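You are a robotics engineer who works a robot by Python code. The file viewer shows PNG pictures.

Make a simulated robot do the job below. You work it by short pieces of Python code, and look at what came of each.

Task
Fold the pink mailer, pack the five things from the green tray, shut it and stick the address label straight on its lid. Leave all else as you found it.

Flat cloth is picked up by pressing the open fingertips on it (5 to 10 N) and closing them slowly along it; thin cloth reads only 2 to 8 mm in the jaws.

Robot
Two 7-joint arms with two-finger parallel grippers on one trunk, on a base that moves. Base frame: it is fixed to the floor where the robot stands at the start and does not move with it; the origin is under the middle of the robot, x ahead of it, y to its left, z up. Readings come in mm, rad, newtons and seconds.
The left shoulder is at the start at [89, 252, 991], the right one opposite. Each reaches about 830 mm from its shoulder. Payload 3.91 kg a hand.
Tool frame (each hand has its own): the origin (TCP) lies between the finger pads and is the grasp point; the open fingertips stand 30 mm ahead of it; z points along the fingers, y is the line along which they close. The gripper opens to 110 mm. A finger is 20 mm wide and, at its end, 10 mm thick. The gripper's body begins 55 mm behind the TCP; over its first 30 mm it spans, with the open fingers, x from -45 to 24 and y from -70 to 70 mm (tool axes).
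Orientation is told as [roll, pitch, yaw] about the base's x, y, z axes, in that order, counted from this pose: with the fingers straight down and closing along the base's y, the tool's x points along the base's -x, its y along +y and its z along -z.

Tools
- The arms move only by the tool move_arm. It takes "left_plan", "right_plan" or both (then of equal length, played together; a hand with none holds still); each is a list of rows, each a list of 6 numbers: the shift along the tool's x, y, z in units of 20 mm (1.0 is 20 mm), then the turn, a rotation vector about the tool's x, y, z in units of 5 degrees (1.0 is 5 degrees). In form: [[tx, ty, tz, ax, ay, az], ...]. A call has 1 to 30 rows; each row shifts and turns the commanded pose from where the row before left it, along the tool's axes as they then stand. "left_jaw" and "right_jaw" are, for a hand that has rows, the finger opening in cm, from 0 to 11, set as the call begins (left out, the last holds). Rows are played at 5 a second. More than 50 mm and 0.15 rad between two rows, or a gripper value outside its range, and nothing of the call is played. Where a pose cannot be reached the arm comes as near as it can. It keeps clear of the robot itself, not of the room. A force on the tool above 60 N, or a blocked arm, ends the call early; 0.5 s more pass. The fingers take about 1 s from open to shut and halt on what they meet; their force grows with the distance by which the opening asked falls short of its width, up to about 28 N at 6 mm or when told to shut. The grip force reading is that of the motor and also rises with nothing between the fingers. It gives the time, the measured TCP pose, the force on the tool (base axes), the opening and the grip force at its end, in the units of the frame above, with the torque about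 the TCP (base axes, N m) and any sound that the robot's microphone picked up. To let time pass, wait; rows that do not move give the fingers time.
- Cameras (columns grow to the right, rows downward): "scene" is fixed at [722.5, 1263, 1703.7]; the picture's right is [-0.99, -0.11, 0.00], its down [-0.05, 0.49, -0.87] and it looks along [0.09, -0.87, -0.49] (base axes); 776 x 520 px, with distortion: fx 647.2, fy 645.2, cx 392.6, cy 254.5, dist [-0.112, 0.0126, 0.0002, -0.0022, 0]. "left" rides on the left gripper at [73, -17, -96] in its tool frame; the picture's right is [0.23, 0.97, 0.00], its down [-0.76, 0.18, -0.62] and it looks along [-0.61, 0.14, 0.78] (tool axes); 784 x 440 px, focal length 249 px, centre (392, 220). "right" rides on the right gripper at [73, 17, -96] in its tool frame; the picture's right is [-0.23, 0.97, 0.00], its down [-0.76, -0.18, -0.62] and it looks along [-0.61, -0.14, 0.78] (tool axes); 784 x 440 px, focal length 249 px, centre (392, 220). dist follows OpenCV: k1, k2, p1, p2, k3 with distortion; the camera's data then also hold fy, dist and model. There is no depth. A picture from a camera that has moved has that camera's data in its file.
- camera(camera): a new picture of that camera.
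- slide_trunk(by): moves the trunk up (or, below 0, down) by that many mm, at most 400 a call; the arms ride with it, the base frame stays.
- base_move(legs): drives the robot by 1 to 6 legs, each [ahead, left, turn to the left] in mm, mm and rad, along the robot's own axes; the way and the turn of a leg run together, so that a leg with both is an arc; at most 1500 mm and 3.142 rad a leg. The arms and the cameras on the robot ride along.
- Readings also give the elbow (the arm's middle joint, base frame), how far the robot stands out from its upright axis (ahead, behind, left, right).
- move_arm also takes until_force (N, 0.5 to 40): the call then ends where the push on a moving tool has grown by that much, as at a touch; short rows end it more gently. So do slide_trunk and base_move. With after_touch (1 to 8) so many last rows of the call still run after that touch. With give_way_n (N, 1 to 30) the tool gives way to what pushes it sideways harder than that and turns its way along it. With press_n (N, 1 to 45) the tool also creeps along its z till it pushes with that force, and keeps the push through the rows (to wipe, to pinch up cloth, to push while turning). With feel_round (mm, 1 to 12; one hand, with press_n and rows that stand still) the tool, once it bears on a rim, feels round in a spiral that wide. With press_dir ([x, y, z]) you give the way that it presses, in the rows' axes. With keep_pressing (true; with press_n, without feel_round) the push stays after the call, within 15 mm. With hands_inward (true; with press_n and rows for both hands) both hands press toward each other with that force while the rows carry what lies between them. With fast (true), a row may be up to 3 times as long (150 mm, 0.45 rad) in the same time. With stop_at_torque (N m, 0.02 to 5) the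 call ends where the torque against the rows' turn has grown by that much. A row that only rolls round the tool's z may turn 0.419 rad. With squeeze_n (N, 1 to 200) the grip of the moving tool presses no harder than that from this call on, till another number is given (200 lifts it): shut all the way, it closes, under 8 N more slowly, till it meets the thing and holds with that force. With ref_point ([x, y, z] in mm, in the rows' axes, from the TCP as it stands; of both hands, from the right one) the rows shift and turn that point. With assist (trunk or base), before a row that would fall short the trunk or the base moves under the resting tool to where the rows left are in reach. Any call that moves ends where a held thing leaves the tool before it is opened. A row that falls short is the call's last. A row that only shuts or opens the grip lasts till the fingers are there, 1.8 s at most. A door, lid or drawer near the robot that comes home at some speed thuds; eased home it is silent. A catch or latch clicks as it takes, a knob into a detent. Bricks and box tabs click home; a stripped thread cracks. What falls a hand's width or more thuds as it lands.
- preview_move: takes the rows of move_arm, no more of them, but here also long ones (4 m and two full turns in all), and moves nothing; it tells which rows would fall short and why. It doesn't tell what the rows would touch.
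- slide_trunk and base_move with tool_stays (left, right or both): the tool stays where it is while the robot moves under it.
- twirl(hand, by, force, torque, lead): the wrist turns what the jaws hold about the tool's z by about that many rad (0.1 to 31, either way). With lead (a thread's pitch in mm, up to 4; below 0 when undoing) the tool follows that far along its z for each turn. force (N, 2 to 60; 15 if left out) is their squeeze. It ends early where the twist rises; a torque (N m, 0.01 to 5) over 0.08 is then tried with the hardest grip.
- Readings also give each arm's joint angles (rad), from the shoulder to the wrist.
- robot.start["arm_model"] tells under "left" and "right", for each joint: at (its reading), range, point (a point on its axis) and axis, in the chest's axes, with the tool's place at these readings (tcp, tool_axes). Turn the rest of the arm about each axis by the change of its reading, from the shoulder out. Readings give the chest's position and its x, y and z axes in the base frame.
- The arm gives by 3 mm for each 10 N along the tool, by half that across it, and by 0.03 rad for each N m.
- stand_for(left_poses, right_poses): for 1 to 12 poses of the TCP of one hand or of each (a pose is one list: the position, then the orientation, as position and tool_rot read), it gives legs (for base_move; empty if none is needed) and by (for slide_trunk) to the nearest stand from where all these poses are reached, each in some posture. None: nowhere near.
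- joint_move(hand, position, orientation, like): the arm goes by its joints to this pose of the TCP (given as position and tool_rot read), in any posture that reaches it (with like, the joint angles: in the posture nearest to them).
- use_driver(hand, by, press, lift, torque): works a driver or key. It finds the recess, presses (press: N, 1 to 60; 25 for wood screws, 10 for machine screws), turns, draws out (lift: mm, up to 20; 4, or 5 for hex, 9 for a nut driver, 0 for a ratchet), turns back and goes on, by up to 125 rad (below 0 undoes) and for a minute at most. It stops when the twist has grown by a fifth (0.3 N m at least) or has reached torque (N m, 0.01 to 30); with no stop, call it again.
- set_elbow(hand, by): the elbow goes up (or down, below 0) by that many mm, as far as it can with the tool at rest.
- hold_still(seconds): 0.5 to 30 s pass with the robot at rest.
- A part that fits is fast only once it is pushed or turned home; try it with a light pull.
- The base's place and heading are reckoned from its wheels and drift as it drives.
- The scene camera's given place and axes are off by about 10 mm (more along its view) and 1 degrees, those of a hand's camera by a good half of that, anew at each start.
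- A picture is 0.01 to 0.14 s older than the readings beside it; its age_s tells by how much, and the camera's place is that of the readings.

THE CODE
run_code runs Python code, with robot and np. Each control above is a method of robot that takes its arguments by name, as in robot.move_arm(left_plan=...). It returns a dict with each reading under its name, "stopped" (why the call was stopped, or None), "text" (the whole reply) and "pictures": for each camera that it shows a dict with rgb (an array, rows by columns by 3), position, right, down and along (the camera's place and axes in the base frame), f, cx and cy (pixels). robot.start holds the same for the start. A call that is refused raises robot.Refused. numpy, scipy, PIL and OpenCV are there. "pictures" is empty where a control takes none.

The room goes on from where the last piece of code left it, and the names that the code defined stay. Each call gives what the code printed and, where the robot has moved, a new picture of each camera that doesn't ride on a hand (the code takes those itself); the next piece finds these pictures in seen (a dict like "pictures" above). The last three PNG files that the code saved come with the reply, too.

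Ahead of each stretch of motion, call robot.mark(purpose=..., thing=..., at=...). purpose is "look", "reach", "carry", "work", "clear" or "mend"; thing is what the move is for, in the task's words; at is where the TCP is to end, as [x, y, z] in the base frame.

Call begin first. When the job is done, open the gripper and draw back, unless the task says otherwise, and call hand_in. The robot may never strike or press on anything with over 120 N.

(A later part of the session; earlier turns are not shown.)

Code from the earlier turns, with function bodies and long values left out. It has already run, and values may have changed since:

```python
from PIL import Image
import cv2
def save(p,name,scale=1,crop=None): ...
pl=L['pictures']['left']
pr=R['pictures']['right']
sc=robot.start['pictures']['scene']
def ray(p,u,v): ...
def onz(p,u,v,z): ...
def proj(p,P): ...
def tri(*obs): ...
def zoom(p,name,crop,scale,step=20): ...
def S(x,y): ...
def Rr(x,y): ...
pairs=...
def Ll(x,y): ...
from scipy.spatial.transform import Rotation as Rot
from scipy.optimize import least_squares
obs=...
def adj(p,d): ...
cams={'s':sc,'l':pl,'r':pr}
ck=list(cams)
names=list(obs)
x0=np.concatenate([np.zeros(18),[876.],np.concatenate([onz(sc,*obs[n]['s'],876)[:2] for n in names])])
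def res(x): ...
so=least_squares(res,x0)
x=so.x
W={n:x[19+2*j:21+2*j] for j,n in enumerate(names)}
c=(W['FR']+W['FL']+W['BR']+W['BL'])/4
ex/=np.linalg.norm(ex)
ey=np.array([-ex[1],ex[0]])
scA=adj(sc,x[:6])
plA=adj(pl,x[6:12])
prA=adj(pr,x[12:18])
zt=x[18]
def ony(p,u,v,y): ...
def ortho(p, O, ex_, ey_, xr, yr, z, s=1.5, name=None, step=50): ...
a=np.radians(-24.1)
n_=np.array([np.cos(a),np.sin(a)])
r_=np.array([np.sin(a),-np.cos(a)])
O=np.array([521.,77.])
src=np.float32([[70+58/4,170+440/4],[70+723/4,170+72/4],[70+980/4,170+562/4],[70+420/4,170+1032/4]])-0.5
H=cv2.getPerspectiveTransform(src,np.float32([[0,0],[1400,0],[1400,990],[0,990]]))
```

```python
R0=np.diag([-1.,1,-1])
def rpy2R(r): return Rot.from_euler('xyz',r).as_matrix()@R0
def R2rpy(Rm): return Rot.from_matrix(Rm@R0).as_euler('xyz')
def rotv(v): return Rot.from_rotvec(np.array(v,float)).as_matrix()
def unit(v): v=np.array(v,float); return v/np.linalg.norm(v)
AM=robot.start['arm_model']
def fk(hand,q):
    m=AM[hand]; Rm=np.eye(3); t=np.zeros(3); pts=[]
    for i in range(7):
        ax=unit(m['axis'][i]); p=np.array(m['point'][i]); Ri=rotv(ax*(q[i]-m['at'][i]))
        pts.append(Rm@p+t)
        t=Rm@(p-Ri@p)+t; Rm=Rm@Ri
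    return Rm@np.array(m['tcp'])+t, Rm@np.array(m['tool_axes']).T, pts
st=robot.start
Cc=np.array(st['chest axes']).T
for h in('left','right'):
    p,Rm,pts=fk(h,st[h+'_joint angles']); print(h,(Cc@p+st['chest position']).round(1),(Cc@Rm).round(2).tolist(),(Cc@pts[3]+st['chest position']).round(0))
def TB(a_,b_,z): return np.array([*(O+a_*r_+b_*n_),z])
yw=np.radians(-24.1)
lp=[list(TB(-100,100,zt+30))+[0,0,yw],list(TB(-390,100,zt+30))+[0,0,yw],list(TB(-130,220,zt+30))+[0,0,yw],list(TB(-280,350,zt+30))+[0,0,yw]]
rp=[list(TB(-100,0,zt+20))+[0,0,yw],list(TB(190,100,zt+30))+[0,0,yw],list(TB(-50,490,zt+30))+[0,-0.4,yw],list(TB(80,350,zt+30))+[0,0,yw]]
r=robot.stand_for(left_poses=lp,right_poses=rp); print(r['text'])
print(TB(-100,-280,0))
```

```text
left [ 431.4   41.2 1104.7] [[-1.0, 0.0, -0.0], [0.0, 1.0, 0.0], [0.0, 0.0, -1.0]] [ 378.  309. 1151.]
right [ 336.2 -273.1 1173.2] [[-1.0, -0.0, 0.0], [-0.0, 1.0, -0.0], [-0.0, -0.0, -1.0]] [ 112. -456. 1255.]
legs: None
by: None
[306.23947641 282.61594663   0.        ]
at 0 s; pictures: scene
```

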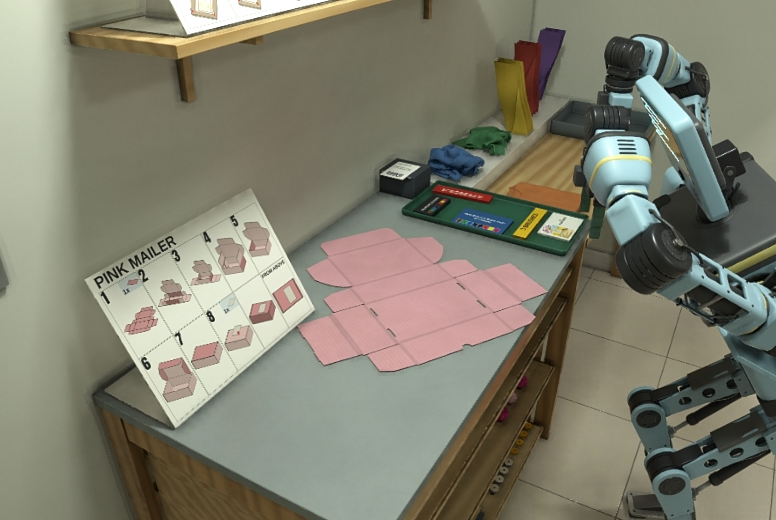

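```python
def q_(lp,rp):
    kw={}
    if lp: kw['left_poses']=lp
    if rp: kw['right_poses']=rp
    r=robot.stand_for(**kw); 
    if r['legs']:
        x_,y_,th=2.1,2.2,0.001
        for l in r['legs']:
            t=l[2]
            x_+=l[0]*np.cos(th)-l[1]*np.sin(th); y_+=l[0]*np.sin(th)+l[1]*np.cos(th); th+=t
        d=np.array([x_,y_])-O
        print(r['legs'],r['by'],'-> a,b',round(d@r_),round(d@n_),'head',round(np.degrees(th),1))
    else: print(r['legs'],r['by'])
q_(lp,None); q_(None,rp[:2]); q_(None,[rp[0],rp[1],rp[3]]); q_(None,[rp[2]]); q_(lp,rp[:2]); q_(lp,[rp[0],rp[1],rp[3]])
q_([lp[0]],[list(TB(-50,400,zt+30))+[0,0,yw]])
```

```text
[[225.0, 75.0, 0.0], [0.0, 0.0, -0.524]] 0.0 -> a,b 120 -269 head -30.0
[[75.0, 150.0, 0.0]] 0.0 -> a,b 113 -436 head 0.1
[[225.0, 225.0, 0.0]] 0.0 -> a,b -17 -330 head 0.1
[[225.0, 75.0, 0.0], [0.0, 0.0, 0.524]] 0.0 -> a,b 120 -269 head 30.1
[[225.0, 225.0, 0.0], [0.0, 0.0, -0.524]] 0.0 -> a,b -17 -330 head -30.0
[[300.0, 300.0, 0.0], [0.0, 0.0, -0.524]] 100.0 -> a,b -116 -292 head -30.0
[[225.0, 150.0, 0.0], [0.0, 0.0, 0.262]] 0.0 -> a,b 51 -299 head 15.1
at 0 s; pictures: scene
```

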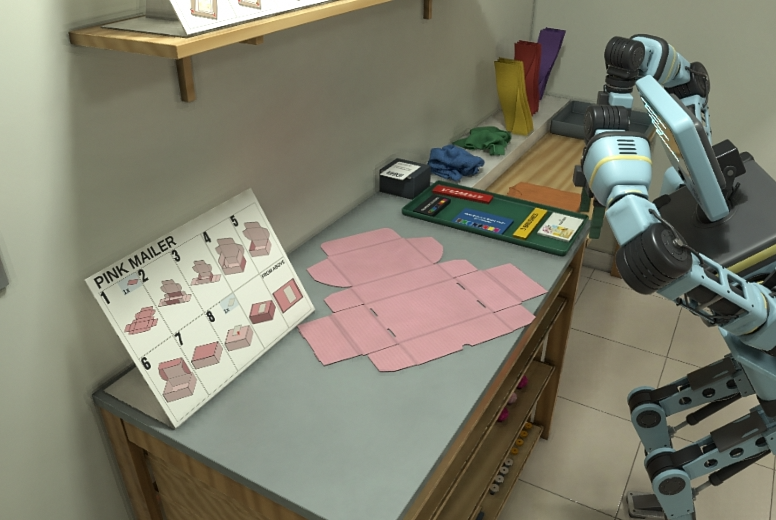

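```python
robot.mark(purpose='reach',thing='pink mailer',at=[float(v) for v in TB(-100,217,zt+200)])
r=robot.slide_trunk(by=200); print(r['text']); last=r
```

```text
time_s: 3.0
left_position: [430.7, 41.5, 1303.7]
left_tool_rot: [0.0, 0.002, 0.0]
left_contact_force: [-0.2, 0.4, 0.0]
left_ft_torque: [0.01, 0.0, -0.02]
left_width: 110.0
left_finger_force: 0.1
left_joint angles: [2.416, 0.227, -1.288, 1.382, -1.138, 2.011, -1.819]
left_elbow: [336.3, 296.8, 1351.0]
right_position: [335.5, -271.4, 1371.2]
right_tool_rot: [-0.003, 0.002, 0.002]
right_contact_force: [1.1, 0.3, 0.3]
right_ft_torque: [-0.01, -0.02, 0.01]
right_width: 109.9
right_finger_force: 0.1
right_joint angles: [0.298, 2.512, 0.681, 1.688, 2.606, -1.798, 0.63]
right_elbow: [89.6, -433.2, 1469.7]
trunk travel left (down, up): [-450.0, 64.0]
robot x, y, heading: [2.2, 2.2, 0.001]
stands out: [476.0, 280.0, 372.0, 514.0]
chest position: [29.6, 0.6, 1197.2]
chest axes: [[0.9344, 0.0, -0.3561], [0.0, 1.0, 0.0], [0.3561, 0.0, 0.9344]]
at 3 s; pictures: scene
```

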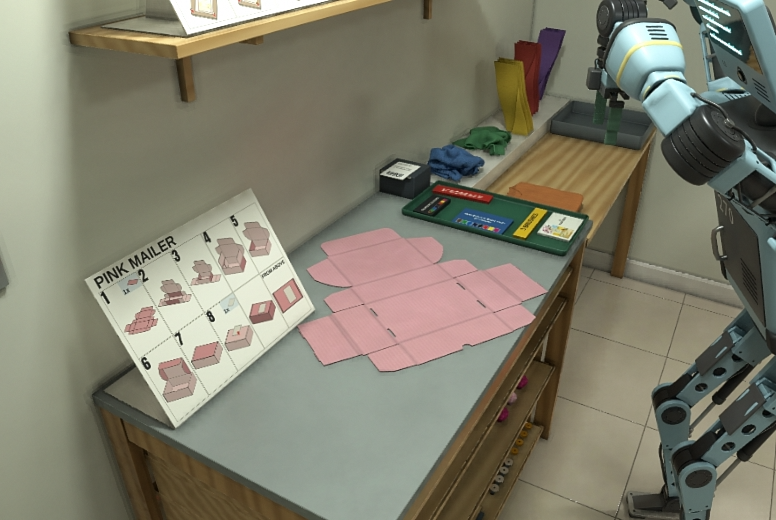

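```python
print('knee',ony(scA,661,478,120),ony(scA,652,405,-120),'handle',ony(scA,712,240,130),ony(scA,712,240,0),'belly',ony(scA,747,312,0))
sc1=seen['scene']
pl1=robot.camera(camera='left')['pictures']['left']; pr1=robot.camera(camera='right')['pictures']['right']
st1=last
save(pl1,'l.png',2); save(pr1,'r.png',2)
```

```text
knee [141.0894809  120.         399.81009471] [ 116.91398572 -120.          429.33649197] handle [ 202.00877073  130.         1101.69513176] [ 1.42185522e+02 -2.27373675e-13  1.03268125e+03] belly [  9.48158941   0.         846.7361609 ]
at 3 s; pictures: l.png, r.png
```

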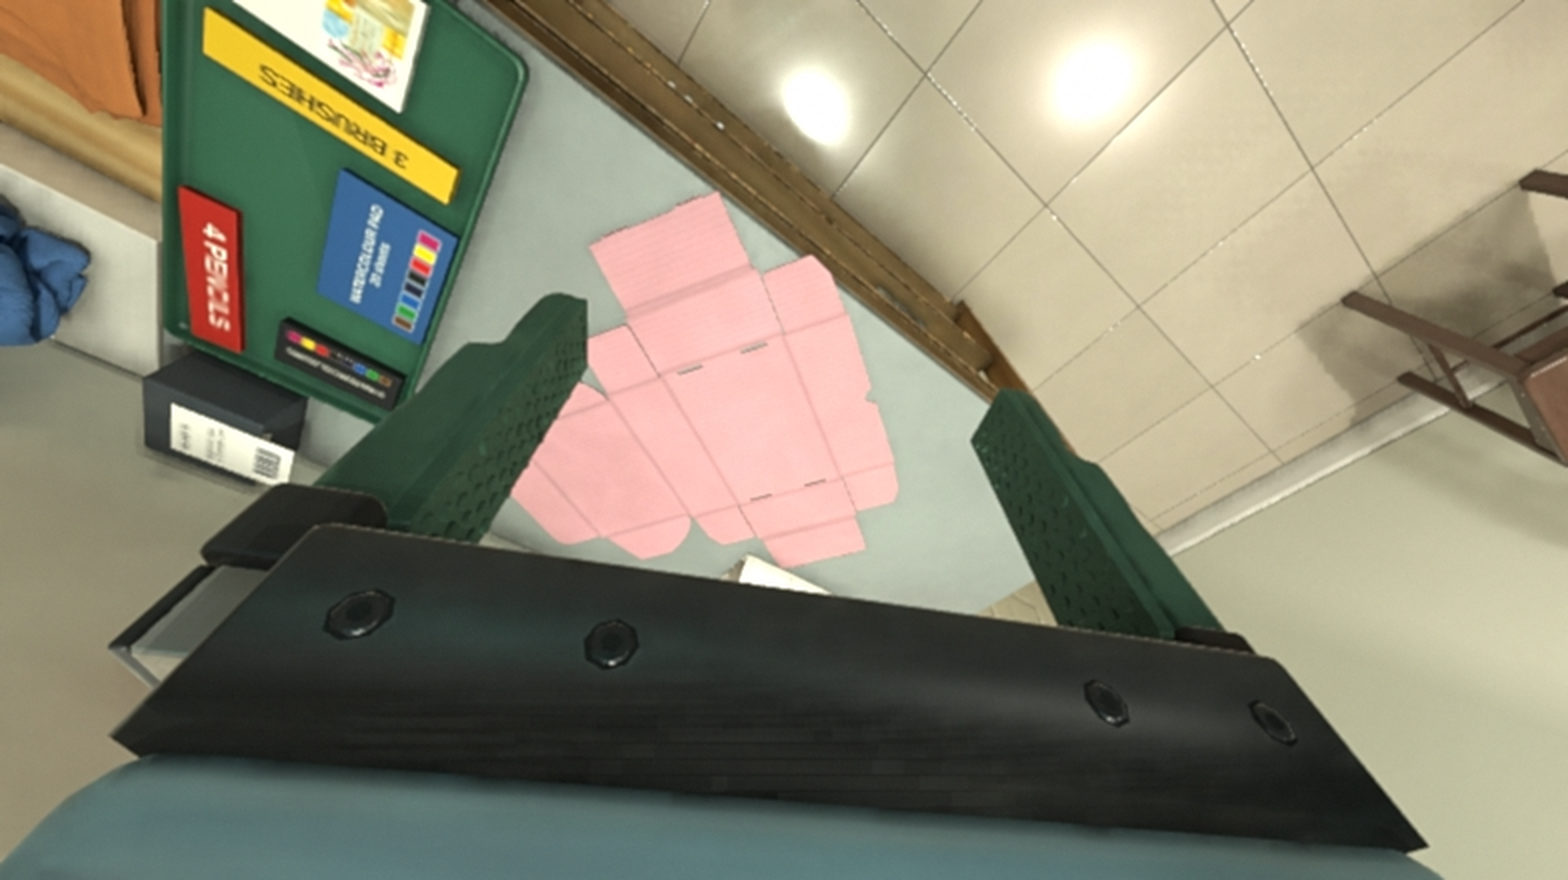

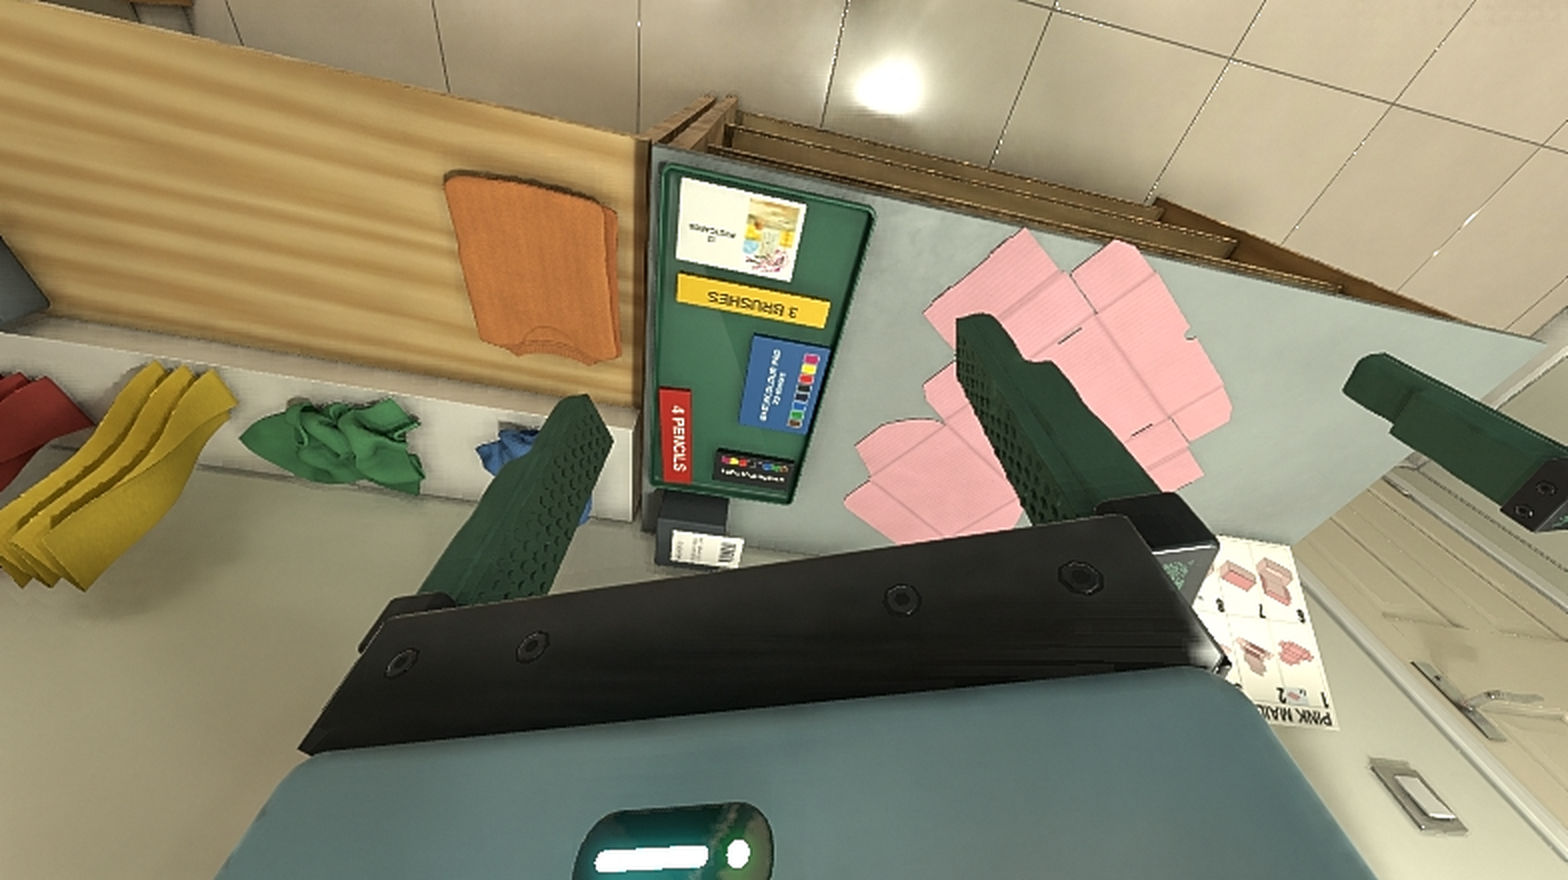

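```python
ch=[onz(pl1,672,150,0),onz(pl1,700,190,0),onz(pl1,762,90,0)]; print(np.round(ch))
goal=TB(-100,-285,0)[:2]; print(goal)
if min(np.linalg.norm(c_[:2]-goal) for c_ in ch)>700:
    th=yw-0.001
    V=np.array([[np.sin(th)/th,-(1-np.cos(th))/th],[(1-np.cos(th))/th,np.sin(th)/th]])
    al=np.linalg.solve(V,goal-np.array([2.2,2.2])); print(al)
    r=robot.base_move(legs=[[float(al[0]),float(al[1]),float(th)]]); print(r['text']); last=r
    pl2=robot.camera(camera='left')['pictures']['left']; pr2=robot.camera(camera='right')['pictures']['right']; st2=r
    save(pl2,'l.png',2); save(pr2,'r.png',2)
```

```text
[[ 560. 1758.    0.]
 [ 742. 2186.    0.]
 [ 197. 1913.    0.]]
[301.67530553 284.65759893]
[235.48020027 341.393884  ]
time_s: 6.5
left_position: [715.7, 138.5, 1304.8]
left_tool_rot: [0.0, 0.0, -0.435]
left_contact_force: [0.0, 0.5, 0.3]
left_ft_torque: [0.03, 0.04, -0.02]
left_width: 110.0
left_finger_force: 0.0
left_joint angles: [2.419, 0.227, -1.288, 1.381, -1.138, 2.012, -1.819]
left_elbow: [736.5, 407.9, 1351.4]
right_position: [496.6, -107.5, 1373.6]
right_tool_rot: [-0.002, 0.0, -0.433]
right_contact_force: [1.0, -0.6, 0.2]
right_ft_torque: [0.05, -0.02, 0.0]
right_width: 109.9
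right_finger_force: 0.1
right_joint angles: [0.3, 2.512, 0.682, 1.686, 2.606, -1.799, 0.63]
right_elbow: [203.9, -151.1, 1470.6]
trunk travel left (down, up): [-449.0, 66.0]
robot x, y, heading: [306.4, 280.4, -0.436]
stands out: [476.0, 280.0, 373.0, 512.0]
chest position: [334.1, 269.1, 1197.8]
chest axes: [[0.8471, -0.394, -0.3565], [0.4213, 0.9069, -0.0012], [0.3238, -0.1492, 0.9343]]
at 6 s; pictures: scene, l.png, r.png
```

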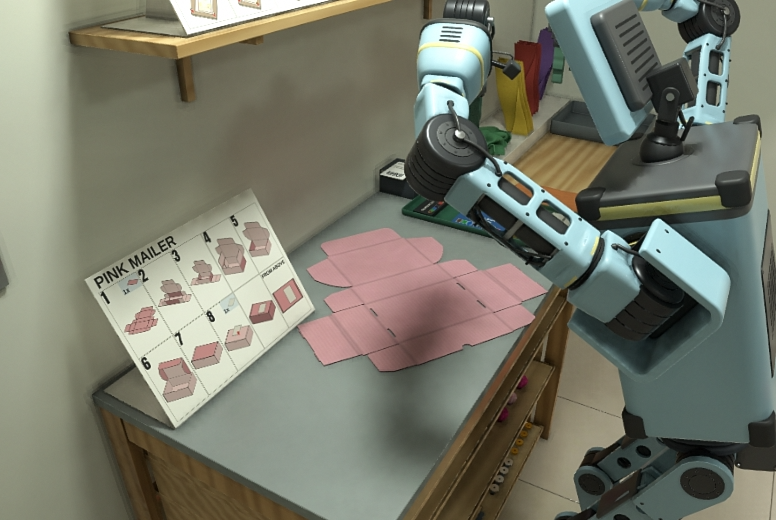

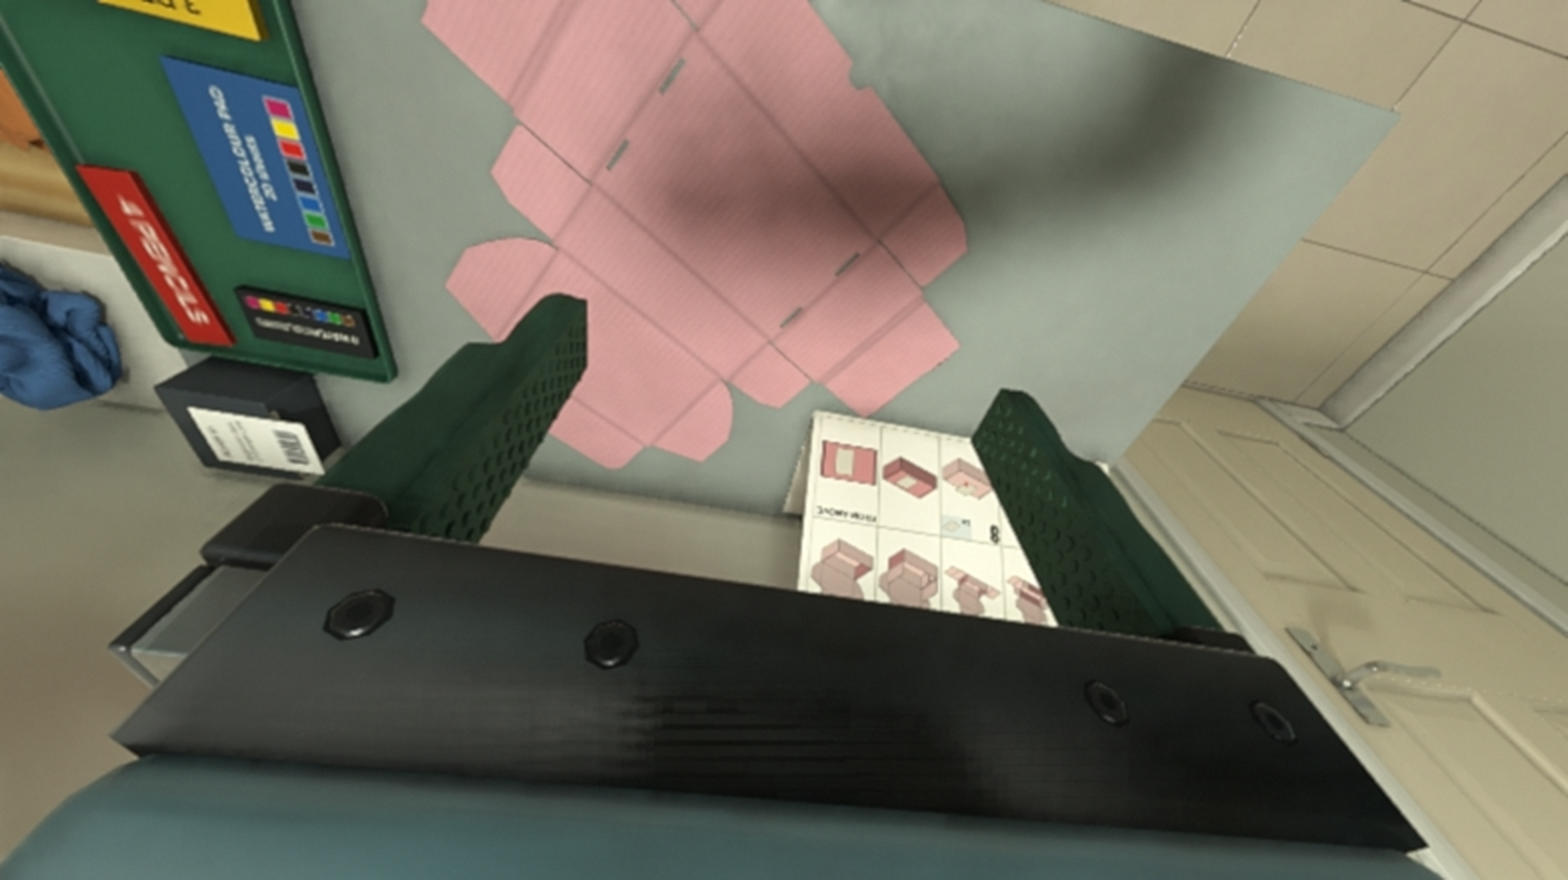

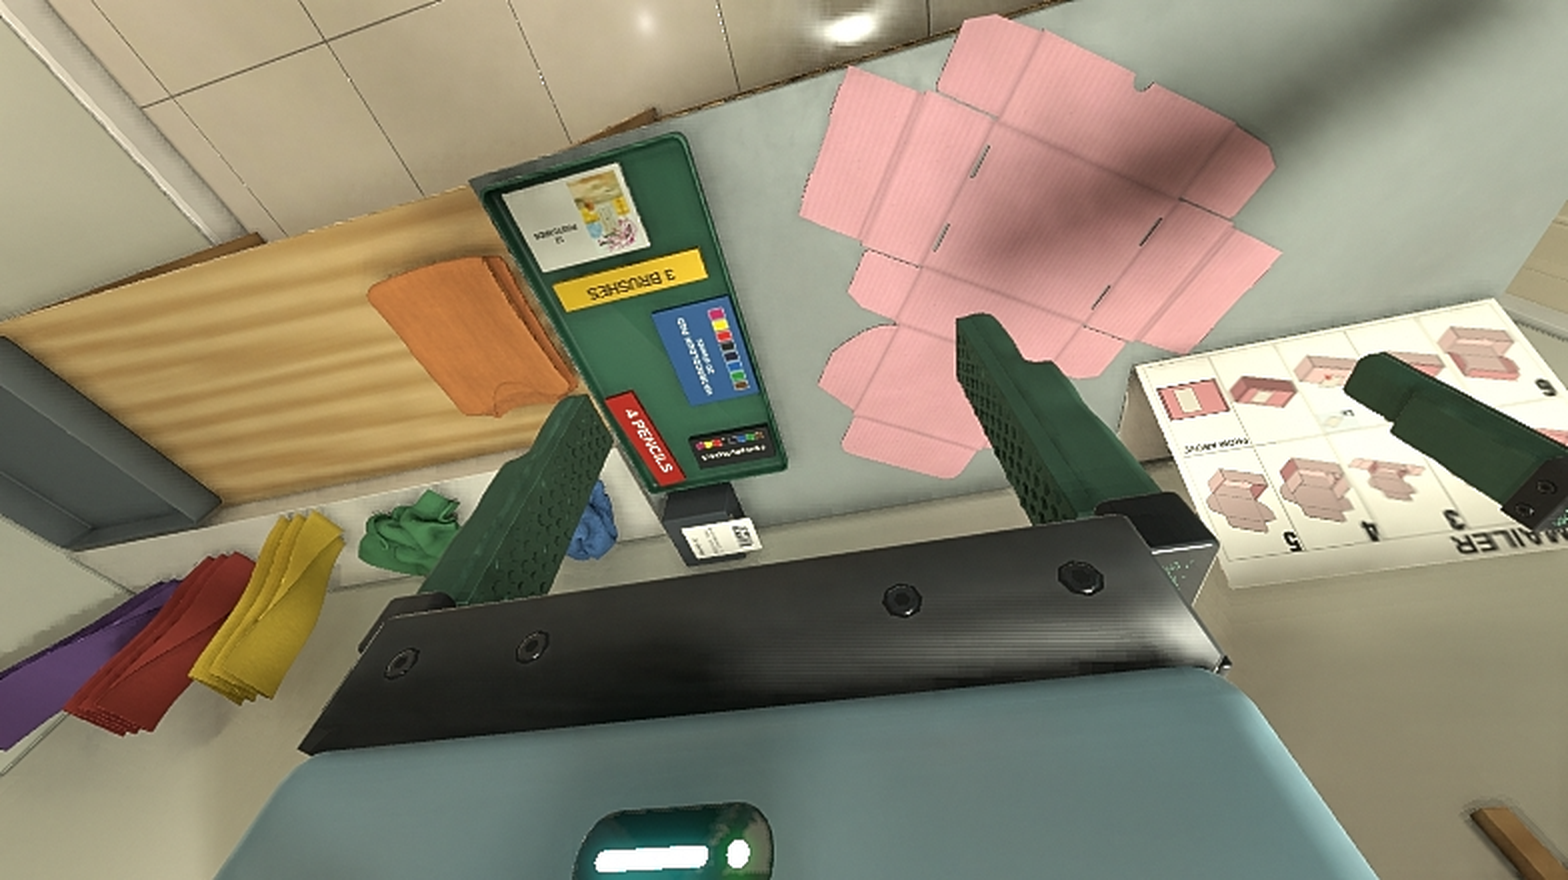

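```python
from scipy.ndimage import map_coordinates, gaussian_filter
def pose(st,h): return np.array(st[h+'_position'],float), rpy2R(st[h+'_tool_rot'])
NOM={'left':(np.array([73,-17,-96.]),), 'right':(np.array([73,17,-96.]),)}
def camR(p): return np.stack([p['right'],p['down'],p['along']],1)
def adjc(p,d):
    # offset in the camera's own axes
    q=dict(p); C=camR(p); U,_,Vt=np.linalg.svd(C); C=U@Vt
    q['position']=np.array(p['position'])+C@d[:3]; C=C@rotv(d[3:6])
    q['right'],q['down'],q['along']=C[:,0],C[:,1],C[:,2]; return q
man={
'pl1':dict(inR_f=(718,191),inR_b=(590,245),earFR_a=(811,254),FR=(784,332),FL=(843,477),BR=(660,375),BL=(739,506),inL_f=(866,548),inL_b=(785,569),earFL_a=(894,502),bwR=(608,398),bwL=(691,517)),
'pr1':dict(inR_f=(1025,229),inR_b=(923,313),earFR_a=(1116,240),FR=(1097,312),FL=(1171,417),inL_f=(1204,475),earFL_a=(1228,421),dustR_a=(844,500),earBR_a=(923,385)),
'pl2':dict(inR_b=(421,20),FR=(697,29),FL=(880,241),BR=(592,184),BL=(772,344),inL_f=(959,346),inL_b=(865,417),earBR_a=(491,173),dustR_a=(445,286),dustL_a=(701,461),earBL_a=(779,408),earFL_a=(966,250)),
'pr2':dict(inR_f=(850,65),inR_b=(800,215),earFR_a=(965,18),FR=(996,120),FL=(1181,199),BR=(921,267),BL=(1084,325),inL_f=(1282,253),inL_b=(1185,355),earFL_a=(1276,167),earBR_a=(848,291),dustR_a=(818,383))}
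PICS={'s':(sc,'scene',0),'l':(pl,'left',0),'r':(pr,'right',0),'pl1':(pl1,'left',0),'pr1':(pr1,'right',0),'pl2':(pl2,'left',1),'pr2':(pr2,'right',1)}
ob={n:dict(v) for n,v in obs.items()}
for k,m in man.items():
    for n,uv in m.items(): ob[n][k]=(uv[0]/2-0.5,uv[1]/2-0.5)
CI={'scene':0,'left':6,'right':12}
piv=np.array([306.,280.])
def drift(P,d):
    P=np.array(P,float).copy(); c_,s_=np.cos(d[2]),np.sin(d[2])
    P[...,:2]=(P[...,:2]-piv)@np.array([[c_,s_],[-s_,c_]])+piv+d[:2]; return P
x0=np.concatenate([np.zeros(21),[862.],np.concatenate([W[n] for n in names])])
def res2(x):
    r=[]
    for k,i in CI.items():
        s=1 if k=='scene' else 0.55
        r+=list(x[i:i+3]/(8*s))+list(x[i+3:i+6]/(0.012*s))
    r+=list(x[18:20]/10)+[x[20]/0.02]
    cs={k:adjc(v[0],x[CI[v[1]]:CI[v[1]]+6]) for k,v in PICS.items()}
    for j,n in enumerate(names):
        P=np.array([x[22+2*j],x[23+2*j],x[21]])
        for k,uv in ob[n].items(): r+=list((proj(cs[k],drift(P,x[18:21]) if PICS[k][2] else P)[0]-uv)/0.5)
    return np.array(r)
so=least_squares(res2,x0,loss='soft_l1'); x=so.x; xx=x.copy()
sd=np.sqrt(np.diag(np.linalg.inv(so.jac.T@so.jac)))
np.set_printoptions(suppress=True,precision=4,linewidth=160)
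print(so.cost,len(so.fun)); print(x[:18].reshape(3,6)); print(sd[:18].reshape(3,6)); print(x[18:22],sd[18:22])
W={n:x[22+2*j:24+2*j] for j,n in enumerate(names)}
c=(W['FR']+W['FL']+W['BR']+W['BL'])/4
ex=(W['inR_f']-W['inL_f'])+(W['inR_b']-W['inL_b']); ex/=np.linalg.norm(ex); ey=np.array([-ex[1],ex[0]])
print(c,np.degrees(np.arctan2(ey[1],ey[0])))
print({n:np.round([(W[n]-c)@ex,(W[n]-c)@ey],1).tolist() for n in names})
```

```text
114.1622047016601 263
[[  1.6189   1.948    2.4694  -0.0178   0.0066  -0.0012]
 [ -7.9897   0.7796   3.9197   0.011    0.0052   0.0025]
 [  3.4649  -0.6802 -11.7877  -0.0041  -0.0039  -0.0094]]
[[6.4004 5.4396 6.0439 0.0025 0.0043 0.0032]
 [4.9008 3.1464 5.4144 0.0022 0.0035 0.0038]
 [4.7635 3.3607 5.8623 0.0021 0.0034 0.0037]]
[  3.0445   2.2174  -0.0034 863.4965] [2.4563 2.4605 0.0016 4.8861]
[758.0627  75.8571] -56.2396920994196
{'FR': [120.3, -80.8], 'FL': [-119.3, -81.5], 'BR': [120.0, 81.1], 'BL': [-120.9, 81.1], 'inR_f': [282.6, -73.6], 'inR_b': [283.1, 73.0], 'inL_f': [-281.6, -73.1], 'inL_b': [-282.2, 72.5], 'earFR_a': [193.3, -140.2], 'earFR_b': [167.3, -152.3], 'earFR_c': [192.8, -84.6], 'earFL_a': [-192.2, -139.8], 'earFL_b': [-166.3, -152.4], 'earFL_c': [-191.6, -83.2], 'fwR': [117.6, -156.5], 'fwL': [-118.2, -155.8], 'earBR_a': [193.3, 139.6], 'earBL_a': [-192.4, 140.6], 'earBL_c': [-192.8, 83.2], 'slotRF_f': [115.2, -57.8], 'slotRF_b': [115.3, -25.4], 'slotRB_f': [115.7, 26.1], 'slotRB_b': [115.3, 58.8], 'slotLF_f': [-114.2, -57.8], 'slotLF_b': [-115.4, -25.5], 'slotLB_f': [-113.9, 27.5], 'slotLB_b': [-113.9, 60.1], 'bwR': [113.9, 158.4], 'bwL': [-115.3, 159.1], 'lidR': [107.3, 309.8], 'lidL': [-109.3, 313.1], 'tuckR': [102.2, 380.2], 'tuckL': [-102.0, 383.7], 'dustR_a': [179.0, 282.6], 'dustR_b': [178.1, 226.7], 'dustL_a': [-178.2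, 282.3], 'dustL_b': [-180.6, 228.5], 'owR_f': [200.4, -80.1], 'owL_f': [-199.0, -79.7]}
at 6 s; pictures: none, as the robot has not moved
```

```python
from PIL import ImageDraw
def fingerpts(st,h,w=None):
    p,Rm=pose(st,h); w=st[h+'_width'] if w is None else w
    out=[]
    for s in(-1,1):
        for (x_,y_,z_) in[(10,w/2,30),(-10,w/2,30),(10,w/2+10,30),(-10,w/2+10,30),(10,w/2,0),(-10,w/2,0)]:
            out.append(p+Rm@np.array([x_,s*y_,z_]))
    return np.array(out)
def overlay(p,name,crop,scale,pts=None,lines=None,gain=1.0,step=20):
    a_=np.clip(np.asarray(p['rgb']).astype(float)*gain,0,255).astype(np.uint8)
    zoom(a_,name,crop,scale,step)
    im=Image.open(name); d=ImageDraw.Draw(im)
    f=lambda uv:((uv[0]+0.5-crop[0])*scale,(uv[1]+0.5-crop[1])*scale)
    if pts is not None:
        for uv in proj(p,pts):
            X,Y=f(uv); d.ellipse([X-2,Y-2,X+2,Y+2],fill=(255,0,0))
    for ln in (lines or []):
        ln=np.array(ln,float); pp=np.concatenate([np.linspace(ln[i],ln[i+1],8) for i in range(len(ln)-1)])
        d.line([f(uv) for uv in proj(p,pp)],fill=(0,90,255),width=1)
    im.save(name)
overlay(adjc(pl1,xx[6:12]),'l.png',(220,130,570,270),4.4,fingerpts(st1,'left'),gain=1.6)
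overlay(adjc(pr1,xx[12:18]),'r.png',(220,130,570,270),4.4,fingerpts(st1,'right'),gain=1.6)
overlay(adjc(pr1,xx[12:18]),'r2.png',(650,160,784,280),9,fingerpts(st1,'left'),gain=1.6)
```

```text
at 6 s; pictures: l.png, r.png, r2.png
```

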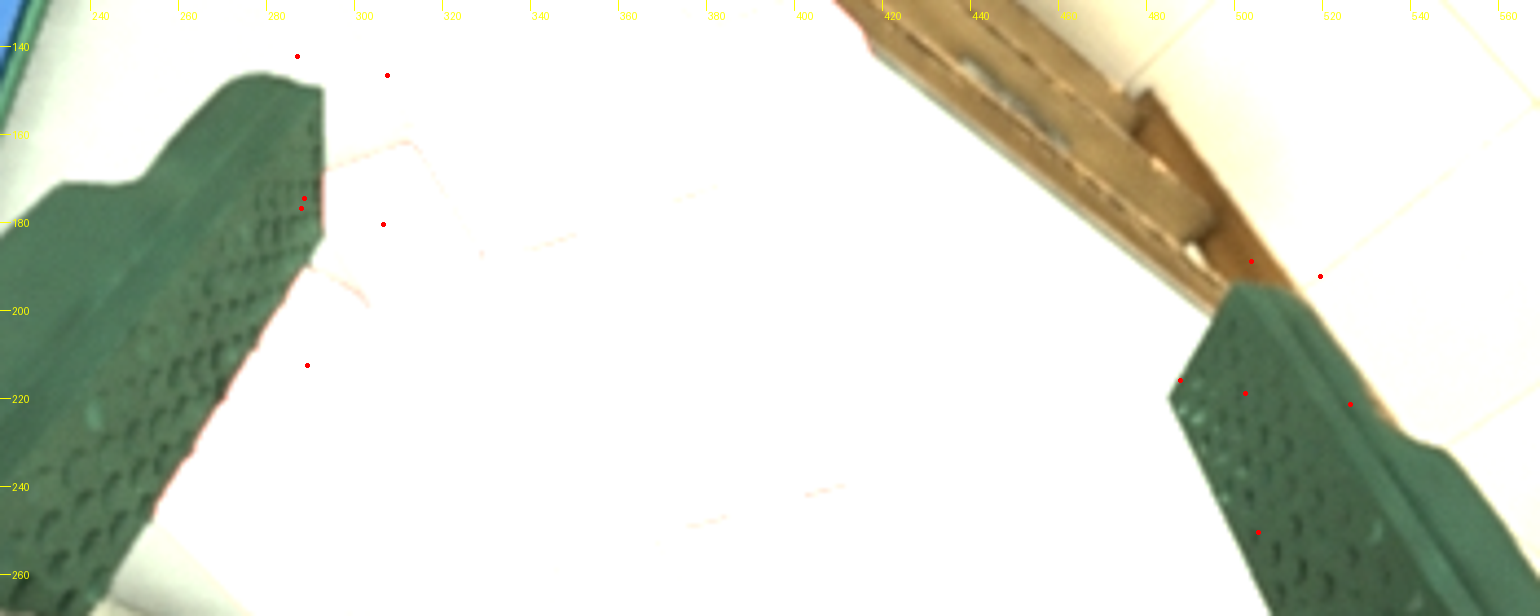

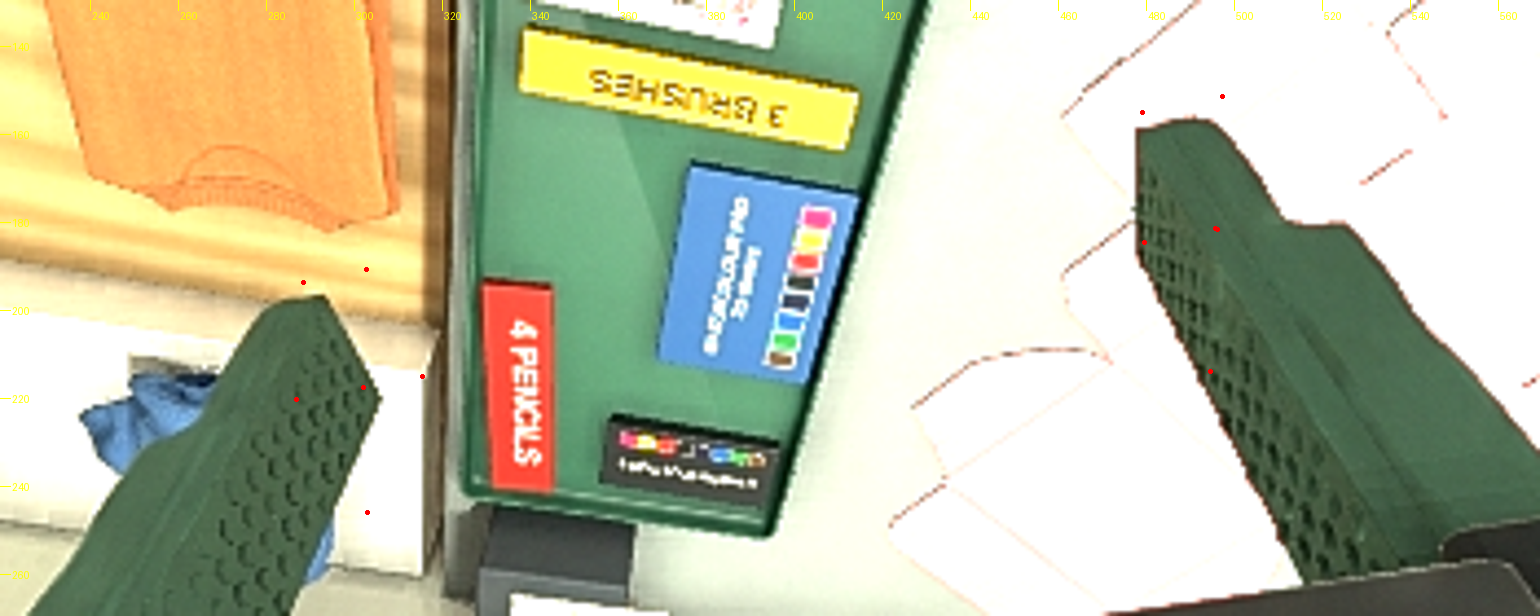

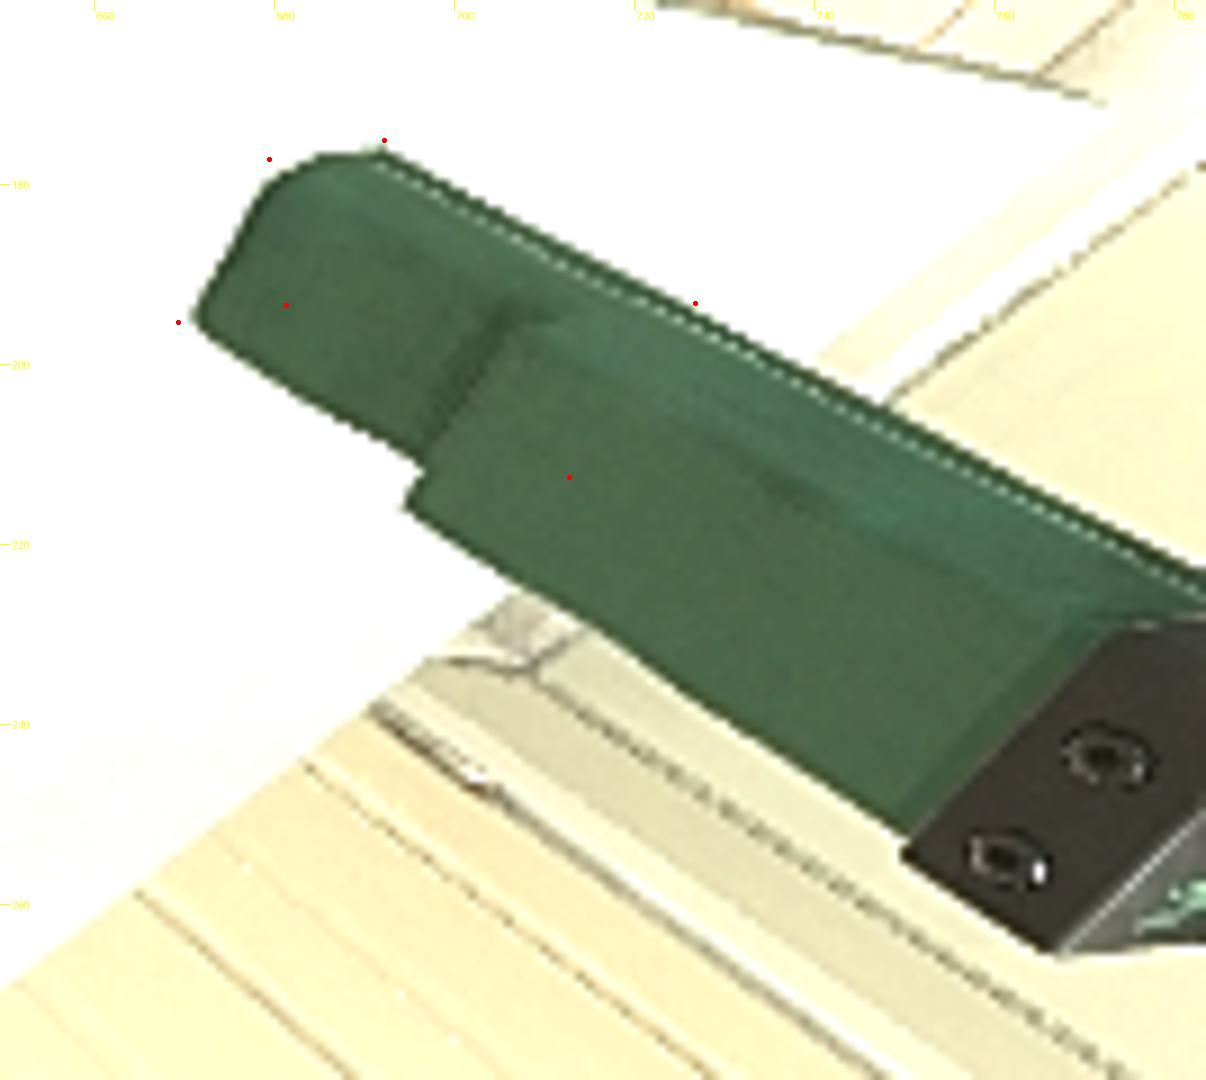

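```python
Z4=lambda x_,y_:(220+x_/4.4-0.5,130+y_/4.4-0.5)
fobs=[(pl1,st1,'left','left',(10,-55,30),Z4(323,88)),(pl1,st1,'left','left',(-10,-55,30),Z4(324,235)),(pl1,st1,'left','left',(10,55,30),Z4(1235,284)),(pl1,st1,'left','left',(-10,55,30),Z4(1168,398)),
(pr1,st1,'right','right',(10,-55,30),Z4(325,294)),(pr1,st1,'right','right',(-10,-55,30),Z4(382,398)),(pr1,st1,'right','right',(10,55,30),Z4(1136,129)),(pr1,st1,'right','right',(-10,55,30),Z4(1136,252))]
def fres(x):
    r=[]
    for p,s_,cam,h,pt,uv in fobs:
        P,Rm=pose(s_,h); r+=list((proj(adjc(p,x[CI[cam]:CI[cam]+6]),P+Rm@np.array(pt,float))[0]-uv)/0.7)
    return np.array(r)
so=least_squares(lambda x:np.concatenate([res2(x),fres(x)]),xx,loss='soft_l1'); x=so.x; xx=x.copy()
sd=np.sqrt(np.diag(np.linalg.inv(so.jac.T@so.jac)))
print(so.cost,fres(x).round(1)); print(x[:18].reshape(3,6)); print(x[18:22],sd[18:22])
W={n:x[22+2*j:24+2*j] for j,n in enumerate(names)}
Wd={n:drift(np.array([*W[n],0]),x[18:21])[:2] for n in names}
c=(Wd['FR']+Wd['FL']+Wd['BR']+Wd['BL'])/4
ex=(Wd['inR_f']-Wd['inL_f'])+(Wd['inR_b']-Wd['inL_b']); ex/=np.linalg.norm(ex); ey=np.array([-ex[1],ex[0]])
print(c,np.degrees(np.arctan2(ey[1],ey[0])))
print({n:np.round([(Wd[n]-c)@ex,(Wd[n]-c)@ey],1).tolist() for n in names})
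zt=x[21]
CAL={k:x[i:i+6].copy() for k,i in CI.items()}
def cam(name):
    p=robot.camera(camera=name)['pictures'][name]; return fixcam(p,name)
DR=x[18:21].copy()
def fixcam(p,name):
    q=adjc(p,CAL[name]); q['raw']=p
    if name=='scene':
        Rz=rotv([0,0,DR[2]]); q['position']=drift(q['position'],DR)
        for k in('right','down','along'): q[k]=Rz@q[k]
    return q
for p,uvs in((fixcam(pl2,'left'),[(698,56),(525,1),(612,29)]),(fixcam(pr2,'right'),[(236,90),(400,40),(470,19)])):
    for uv in uvs: P=onz(p,*uv,zt-3); print(P.round(0),((P[:2]-O)@r_).round(0),((P[:2]-O)@n_).round(1))

# ---------- motion helpers
from scipy.spatial.transform import Slerp
CMD={h:pose(last,h) for h in('left','right')}
def sync(r,hands=('left','right')):
    for h in hands: CMD[h]=pose(r,h)
def ang(Ra,Rb): return np.linalg.norm(Rot.from_matrix(Ra.T@Rb).as_rotvec())
def lerp(A,B,t): return (A[0]+(B[0]-A[0])*t, A[1]@rotv(Rot.from_matrix(A[1].T@B[1]).as_rotvec()*t))
def dense(wps,blend=0.0,n=12):
    # polyline through poses with rounded corners
    out=[wps[0]]; cur=wps[0]
    for i in range(1,len(wps)):
        B=wps[i]
        if blend>0 and i<len(wps)-1:
            A=wps[i-1];C=wps[i+1]
            fa=min(0.5,blend/max(np.linalg.norm(B[0]-A[0]),1e-6)); fc=min(0.5,blend/max(np.linalg.norm(C[0]-B[0]),1e-6))
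            P0=lerp(B,A,fa);P2=lerp(B,C,fc)
            out+=[lerp(cur,P0,t) for t in np.linspace(0,1,n)[1:]]
            out+=[lerp(lerp(P0,B,t),lerp(B,P2,t),t) for t in np.linspace(0,1,n)[1:]]; cur=P2
        else:
            out+=[lerp(cur,B,t) for t in np.linspace(0,1,n if len(wps)<12 else 3)[1:]]; cur=B
    return out
def cost(path,v,w):
    return np.concatenate([[0],np.cumsum([max(np.linalg.norm(b[0]-a[0])/v,ang(a[1],b[1])/w,1e-9) for a,b in zip(path[:-1],path[1:])])])
def sample(path,s,N,ease=True):
    wts=np.ones(N)
    if ease and N>=5: wts[0]=wts[-1]=0.5
    ts=np.cumsum(wts)/wts.sum()*s[-1]; out=[]
    for t in ts:
        i=min(max(np.searchsorted(s,t)-1,0),len(path)-2); out.append(lerp(path[i],path[i+1],min(1,(t-s[i])/(s[i+1]-s[i]))))
    return out
def plan(left=None,right=None,v=40,w=0.13,blend=40,N=None,ease=True,start=None):
    P={};need=1
    for h,wp in(('left',left),('right',right)):
        if wp is None: continue
        if isinstance(wp,tuple): wp=[wp]
        path=dense([(start or CMD)[h]]+list(wp),blend); s=cost(path,v,w); P[h]=(path,s)
        k=int(np.ceil(s[-1]-1e-6)); need=max(need,k+(1 if ease and k>=4 else 0))
    N=max(N or 0,need)
    return {h:sample(p,s,N,ease) for h,(p,s) in P.items()}
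def torows(A,poses):
    rows=[]
    for B in poses:
        rows.append([float(t) for t in np.concatenate([A[1].T@(B[0]-A[0])/20,np.degrees(Rot.from_matrix(A[1].T@B[1]).as_rotvec())/5])]); A=B
    return rows
def brief(r,hands=('left','right')):
    print('t',r['time_s'],'stopped:',r['stopped'])
    for h in hands:
        p,Rm=pose(r,h); tp=p+30*Rm[:,2]
        print(' ',h,'tip(box)',toB(tp).round(1),'err',(BR_().T@(p-CMD[h][0])).round(1),round(ang(Rm,CMD[h][1]),3),'F(box)',(BR_().T@np.array(r[h+'_contact_force'])).round(1),'T',(BR_().T@np.array(r[h+'_ft_torque'])).round(2),'w',r[h+'_width'],r[h+'_finger_force'])
    known=('time_s','left_','right_','trunk','robot x','stands','chest','at ')
    for ln in r['text'].split('\n'):
        if not ln.startswith(known) or 'mean' in ln: print('  >',ln)
def run(pl_,lj=None,rj=None,quiet=False,**kw):
    global last
    N=len(next(iter(pl_.values())))
    for i in range(0,N,30):
        a_={h+'_plan':torows(CMD[h],ps[i:i+30]) for h,ps in pl_.items()}
        if lj is not None and i==0: a_['left_jaw']=lj/10
        if rj is not None and i==0: a_['right_jaw']=rj/10
        r=robot.move_arm(**a_,**kw); last=r
        for h,ps in pl_.items(): CMD[h]=ps[i:i+30][-1]
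        if r['stopped'] or 'press_n' in kw or 'give_way_n' in kw:
            sync(r,pl_.keys())
            if r['stopped']: break
    if not quiet: brief(r)
    return r
def prev(pl_,start=None):
    N=len(next(iter(pl_.values()))); idx=np.unique(np.linspace(0,N-1,min(N,30)).round().astype(int))
    r=robot.preview_move(**{h+'_plan':torows((start or CMD)[h],[ps[i] for i in idx]) for h,ps in pl_.items()}); print(N,'rows:',r['text']); return r
BOX={'c':c.copy(),'h':np.arctan2(ey[1],ey[0])}
def BR_(B=None):
    h=(B or BOX)['h']; return np.array([[np.sin(h),np.cos(h),0],[-np.cos(h),np.sin(h),0],[0,0,1]])
def fromB(P,B=None): return np.array([*(B or BOX)['c'],zt])+np.array(P,float)@BR_(B).T
def toB(P,B=None): return (np.array(P,float)-np.array([*(B or BOX)['c'],zt]))@BR_(B)
def tool(zdir,xhint):
    z=unit(zdir); x_=np.array(xhint,float); x_=unit(x_-z*(x_@z)); return np.stack([x_,np.cross(z,x_),z],1)
def TP(tip,zdir=(0,0,-1),xhint=(0,-1,0),B=None,off=(0,0,30)):
    # pose from a point of the tool (off) placed at tip, all in the box's frame
    Rm=BR_(B)@tool(zdir,xhint); return (fromB(tip,B)-Rm@np.array(off,float),Rm)
def mark(purpose,thing,P): robot.mark(purpose=purpose,thing=thing,at=[round(float(t),1) for t in (P[0] if isinstance(P,tuple) else P)])
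pl_=plan(left=[TP((0,-10,120))]); prev(pl_)
```

```text
124.82033658445803 [ 0.2 -1.3  0.3  1.6  0.8 -1.5 -1.1  1.5 -0.4 -1.6  1.   0.3 -0.6 -0.3  0.   3.4]
[[ 0.4276 11.6664 -1.2739 -0.0176  0.0055 -0.0023]
 [-3.2224 -2.319  10.5502  0.0105  0.0056  0.0005]
 [ 6.3863 -4.0128 -5.1425 -0.0026 -0.0008 -0.0106]]
[  4.2832   0.3444  -0.003  855.3418] [0.9429 1.0914 0.0016 1.2541]
[763.5834  80.3934] -56.28930646353241
{'FR': [120.5, -81.0], 'FL': [-119.6, -81.6], 'BR': [120.3, 81.3], 'BL': [-121.2, 81.3], 'inR_f': [283.3, -73.7], 'inR_b': [283.9, 73.0], 'inL_f': [-282.4, -73.3], 'inL_b': [-282.8, 72.7], 'earFR_a': [193.7, -140.5], 'earFR_b': [167.5, -152.7], 'earFR_c': [193.2, -84.8], 'earFL_a': [-192.8, -140.2], 'earFL_b': [-167.0, -152.9], 'earFL_c': [-192.2, -83.4], 'fwR': [117.7, -156.9], 'fwL': [-118.8, -156.2], 'earBR_a': [193.9, 139.9], 'earBL_a': [-192.8, 141.0], 'earBL_c': [-193.3, 83.3], 'slotRF_f': [115.3, -57.9], 'slotRF_b': [115.4, -25.4], 'slotRB_f': [115.8, 26.2], 'slotRB_b': [115.5, 59.0], 'slotLF_f': [-114.6, -57.9], 'slotLF_b': [-115.8, -25.5], 'slotLB_f': [-114.2, 27.5], 'slotLB_b': [-114.2, 60.3], 'bwR': [114.1, 159.0], 'bwL': [-115.5, 159.6], 'lidR': [107.7, 310.4], 'lidL': [-109.4, 313.7], 'tuckR': [102.6, 380.9], 'tuckL': [-102.1, 384.4], 'dustR_a': [179.6, 283.3], 'dustR_b': [178.7, 227.2], 'dustL_a': [-178.5, 283.0], 'dustL_b': [-180.9, 228.9], 'owR_f': [200.8, -80.3], 'owL_f': [-199.7, -79.9]}
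[800. 684. 852.] -668.0 7.2
[660. 367. 852.] -321.0 8.1
[727. 518. 852.] -486.0 8.1
[ 317. -408.  852.] 526.0 11.6
[469. -61. 852.] 147.0 8.6
[525.  66. 852.] 9.0 8.1
9 rows: every row is in reach
at 6 s; pictures: scene
```

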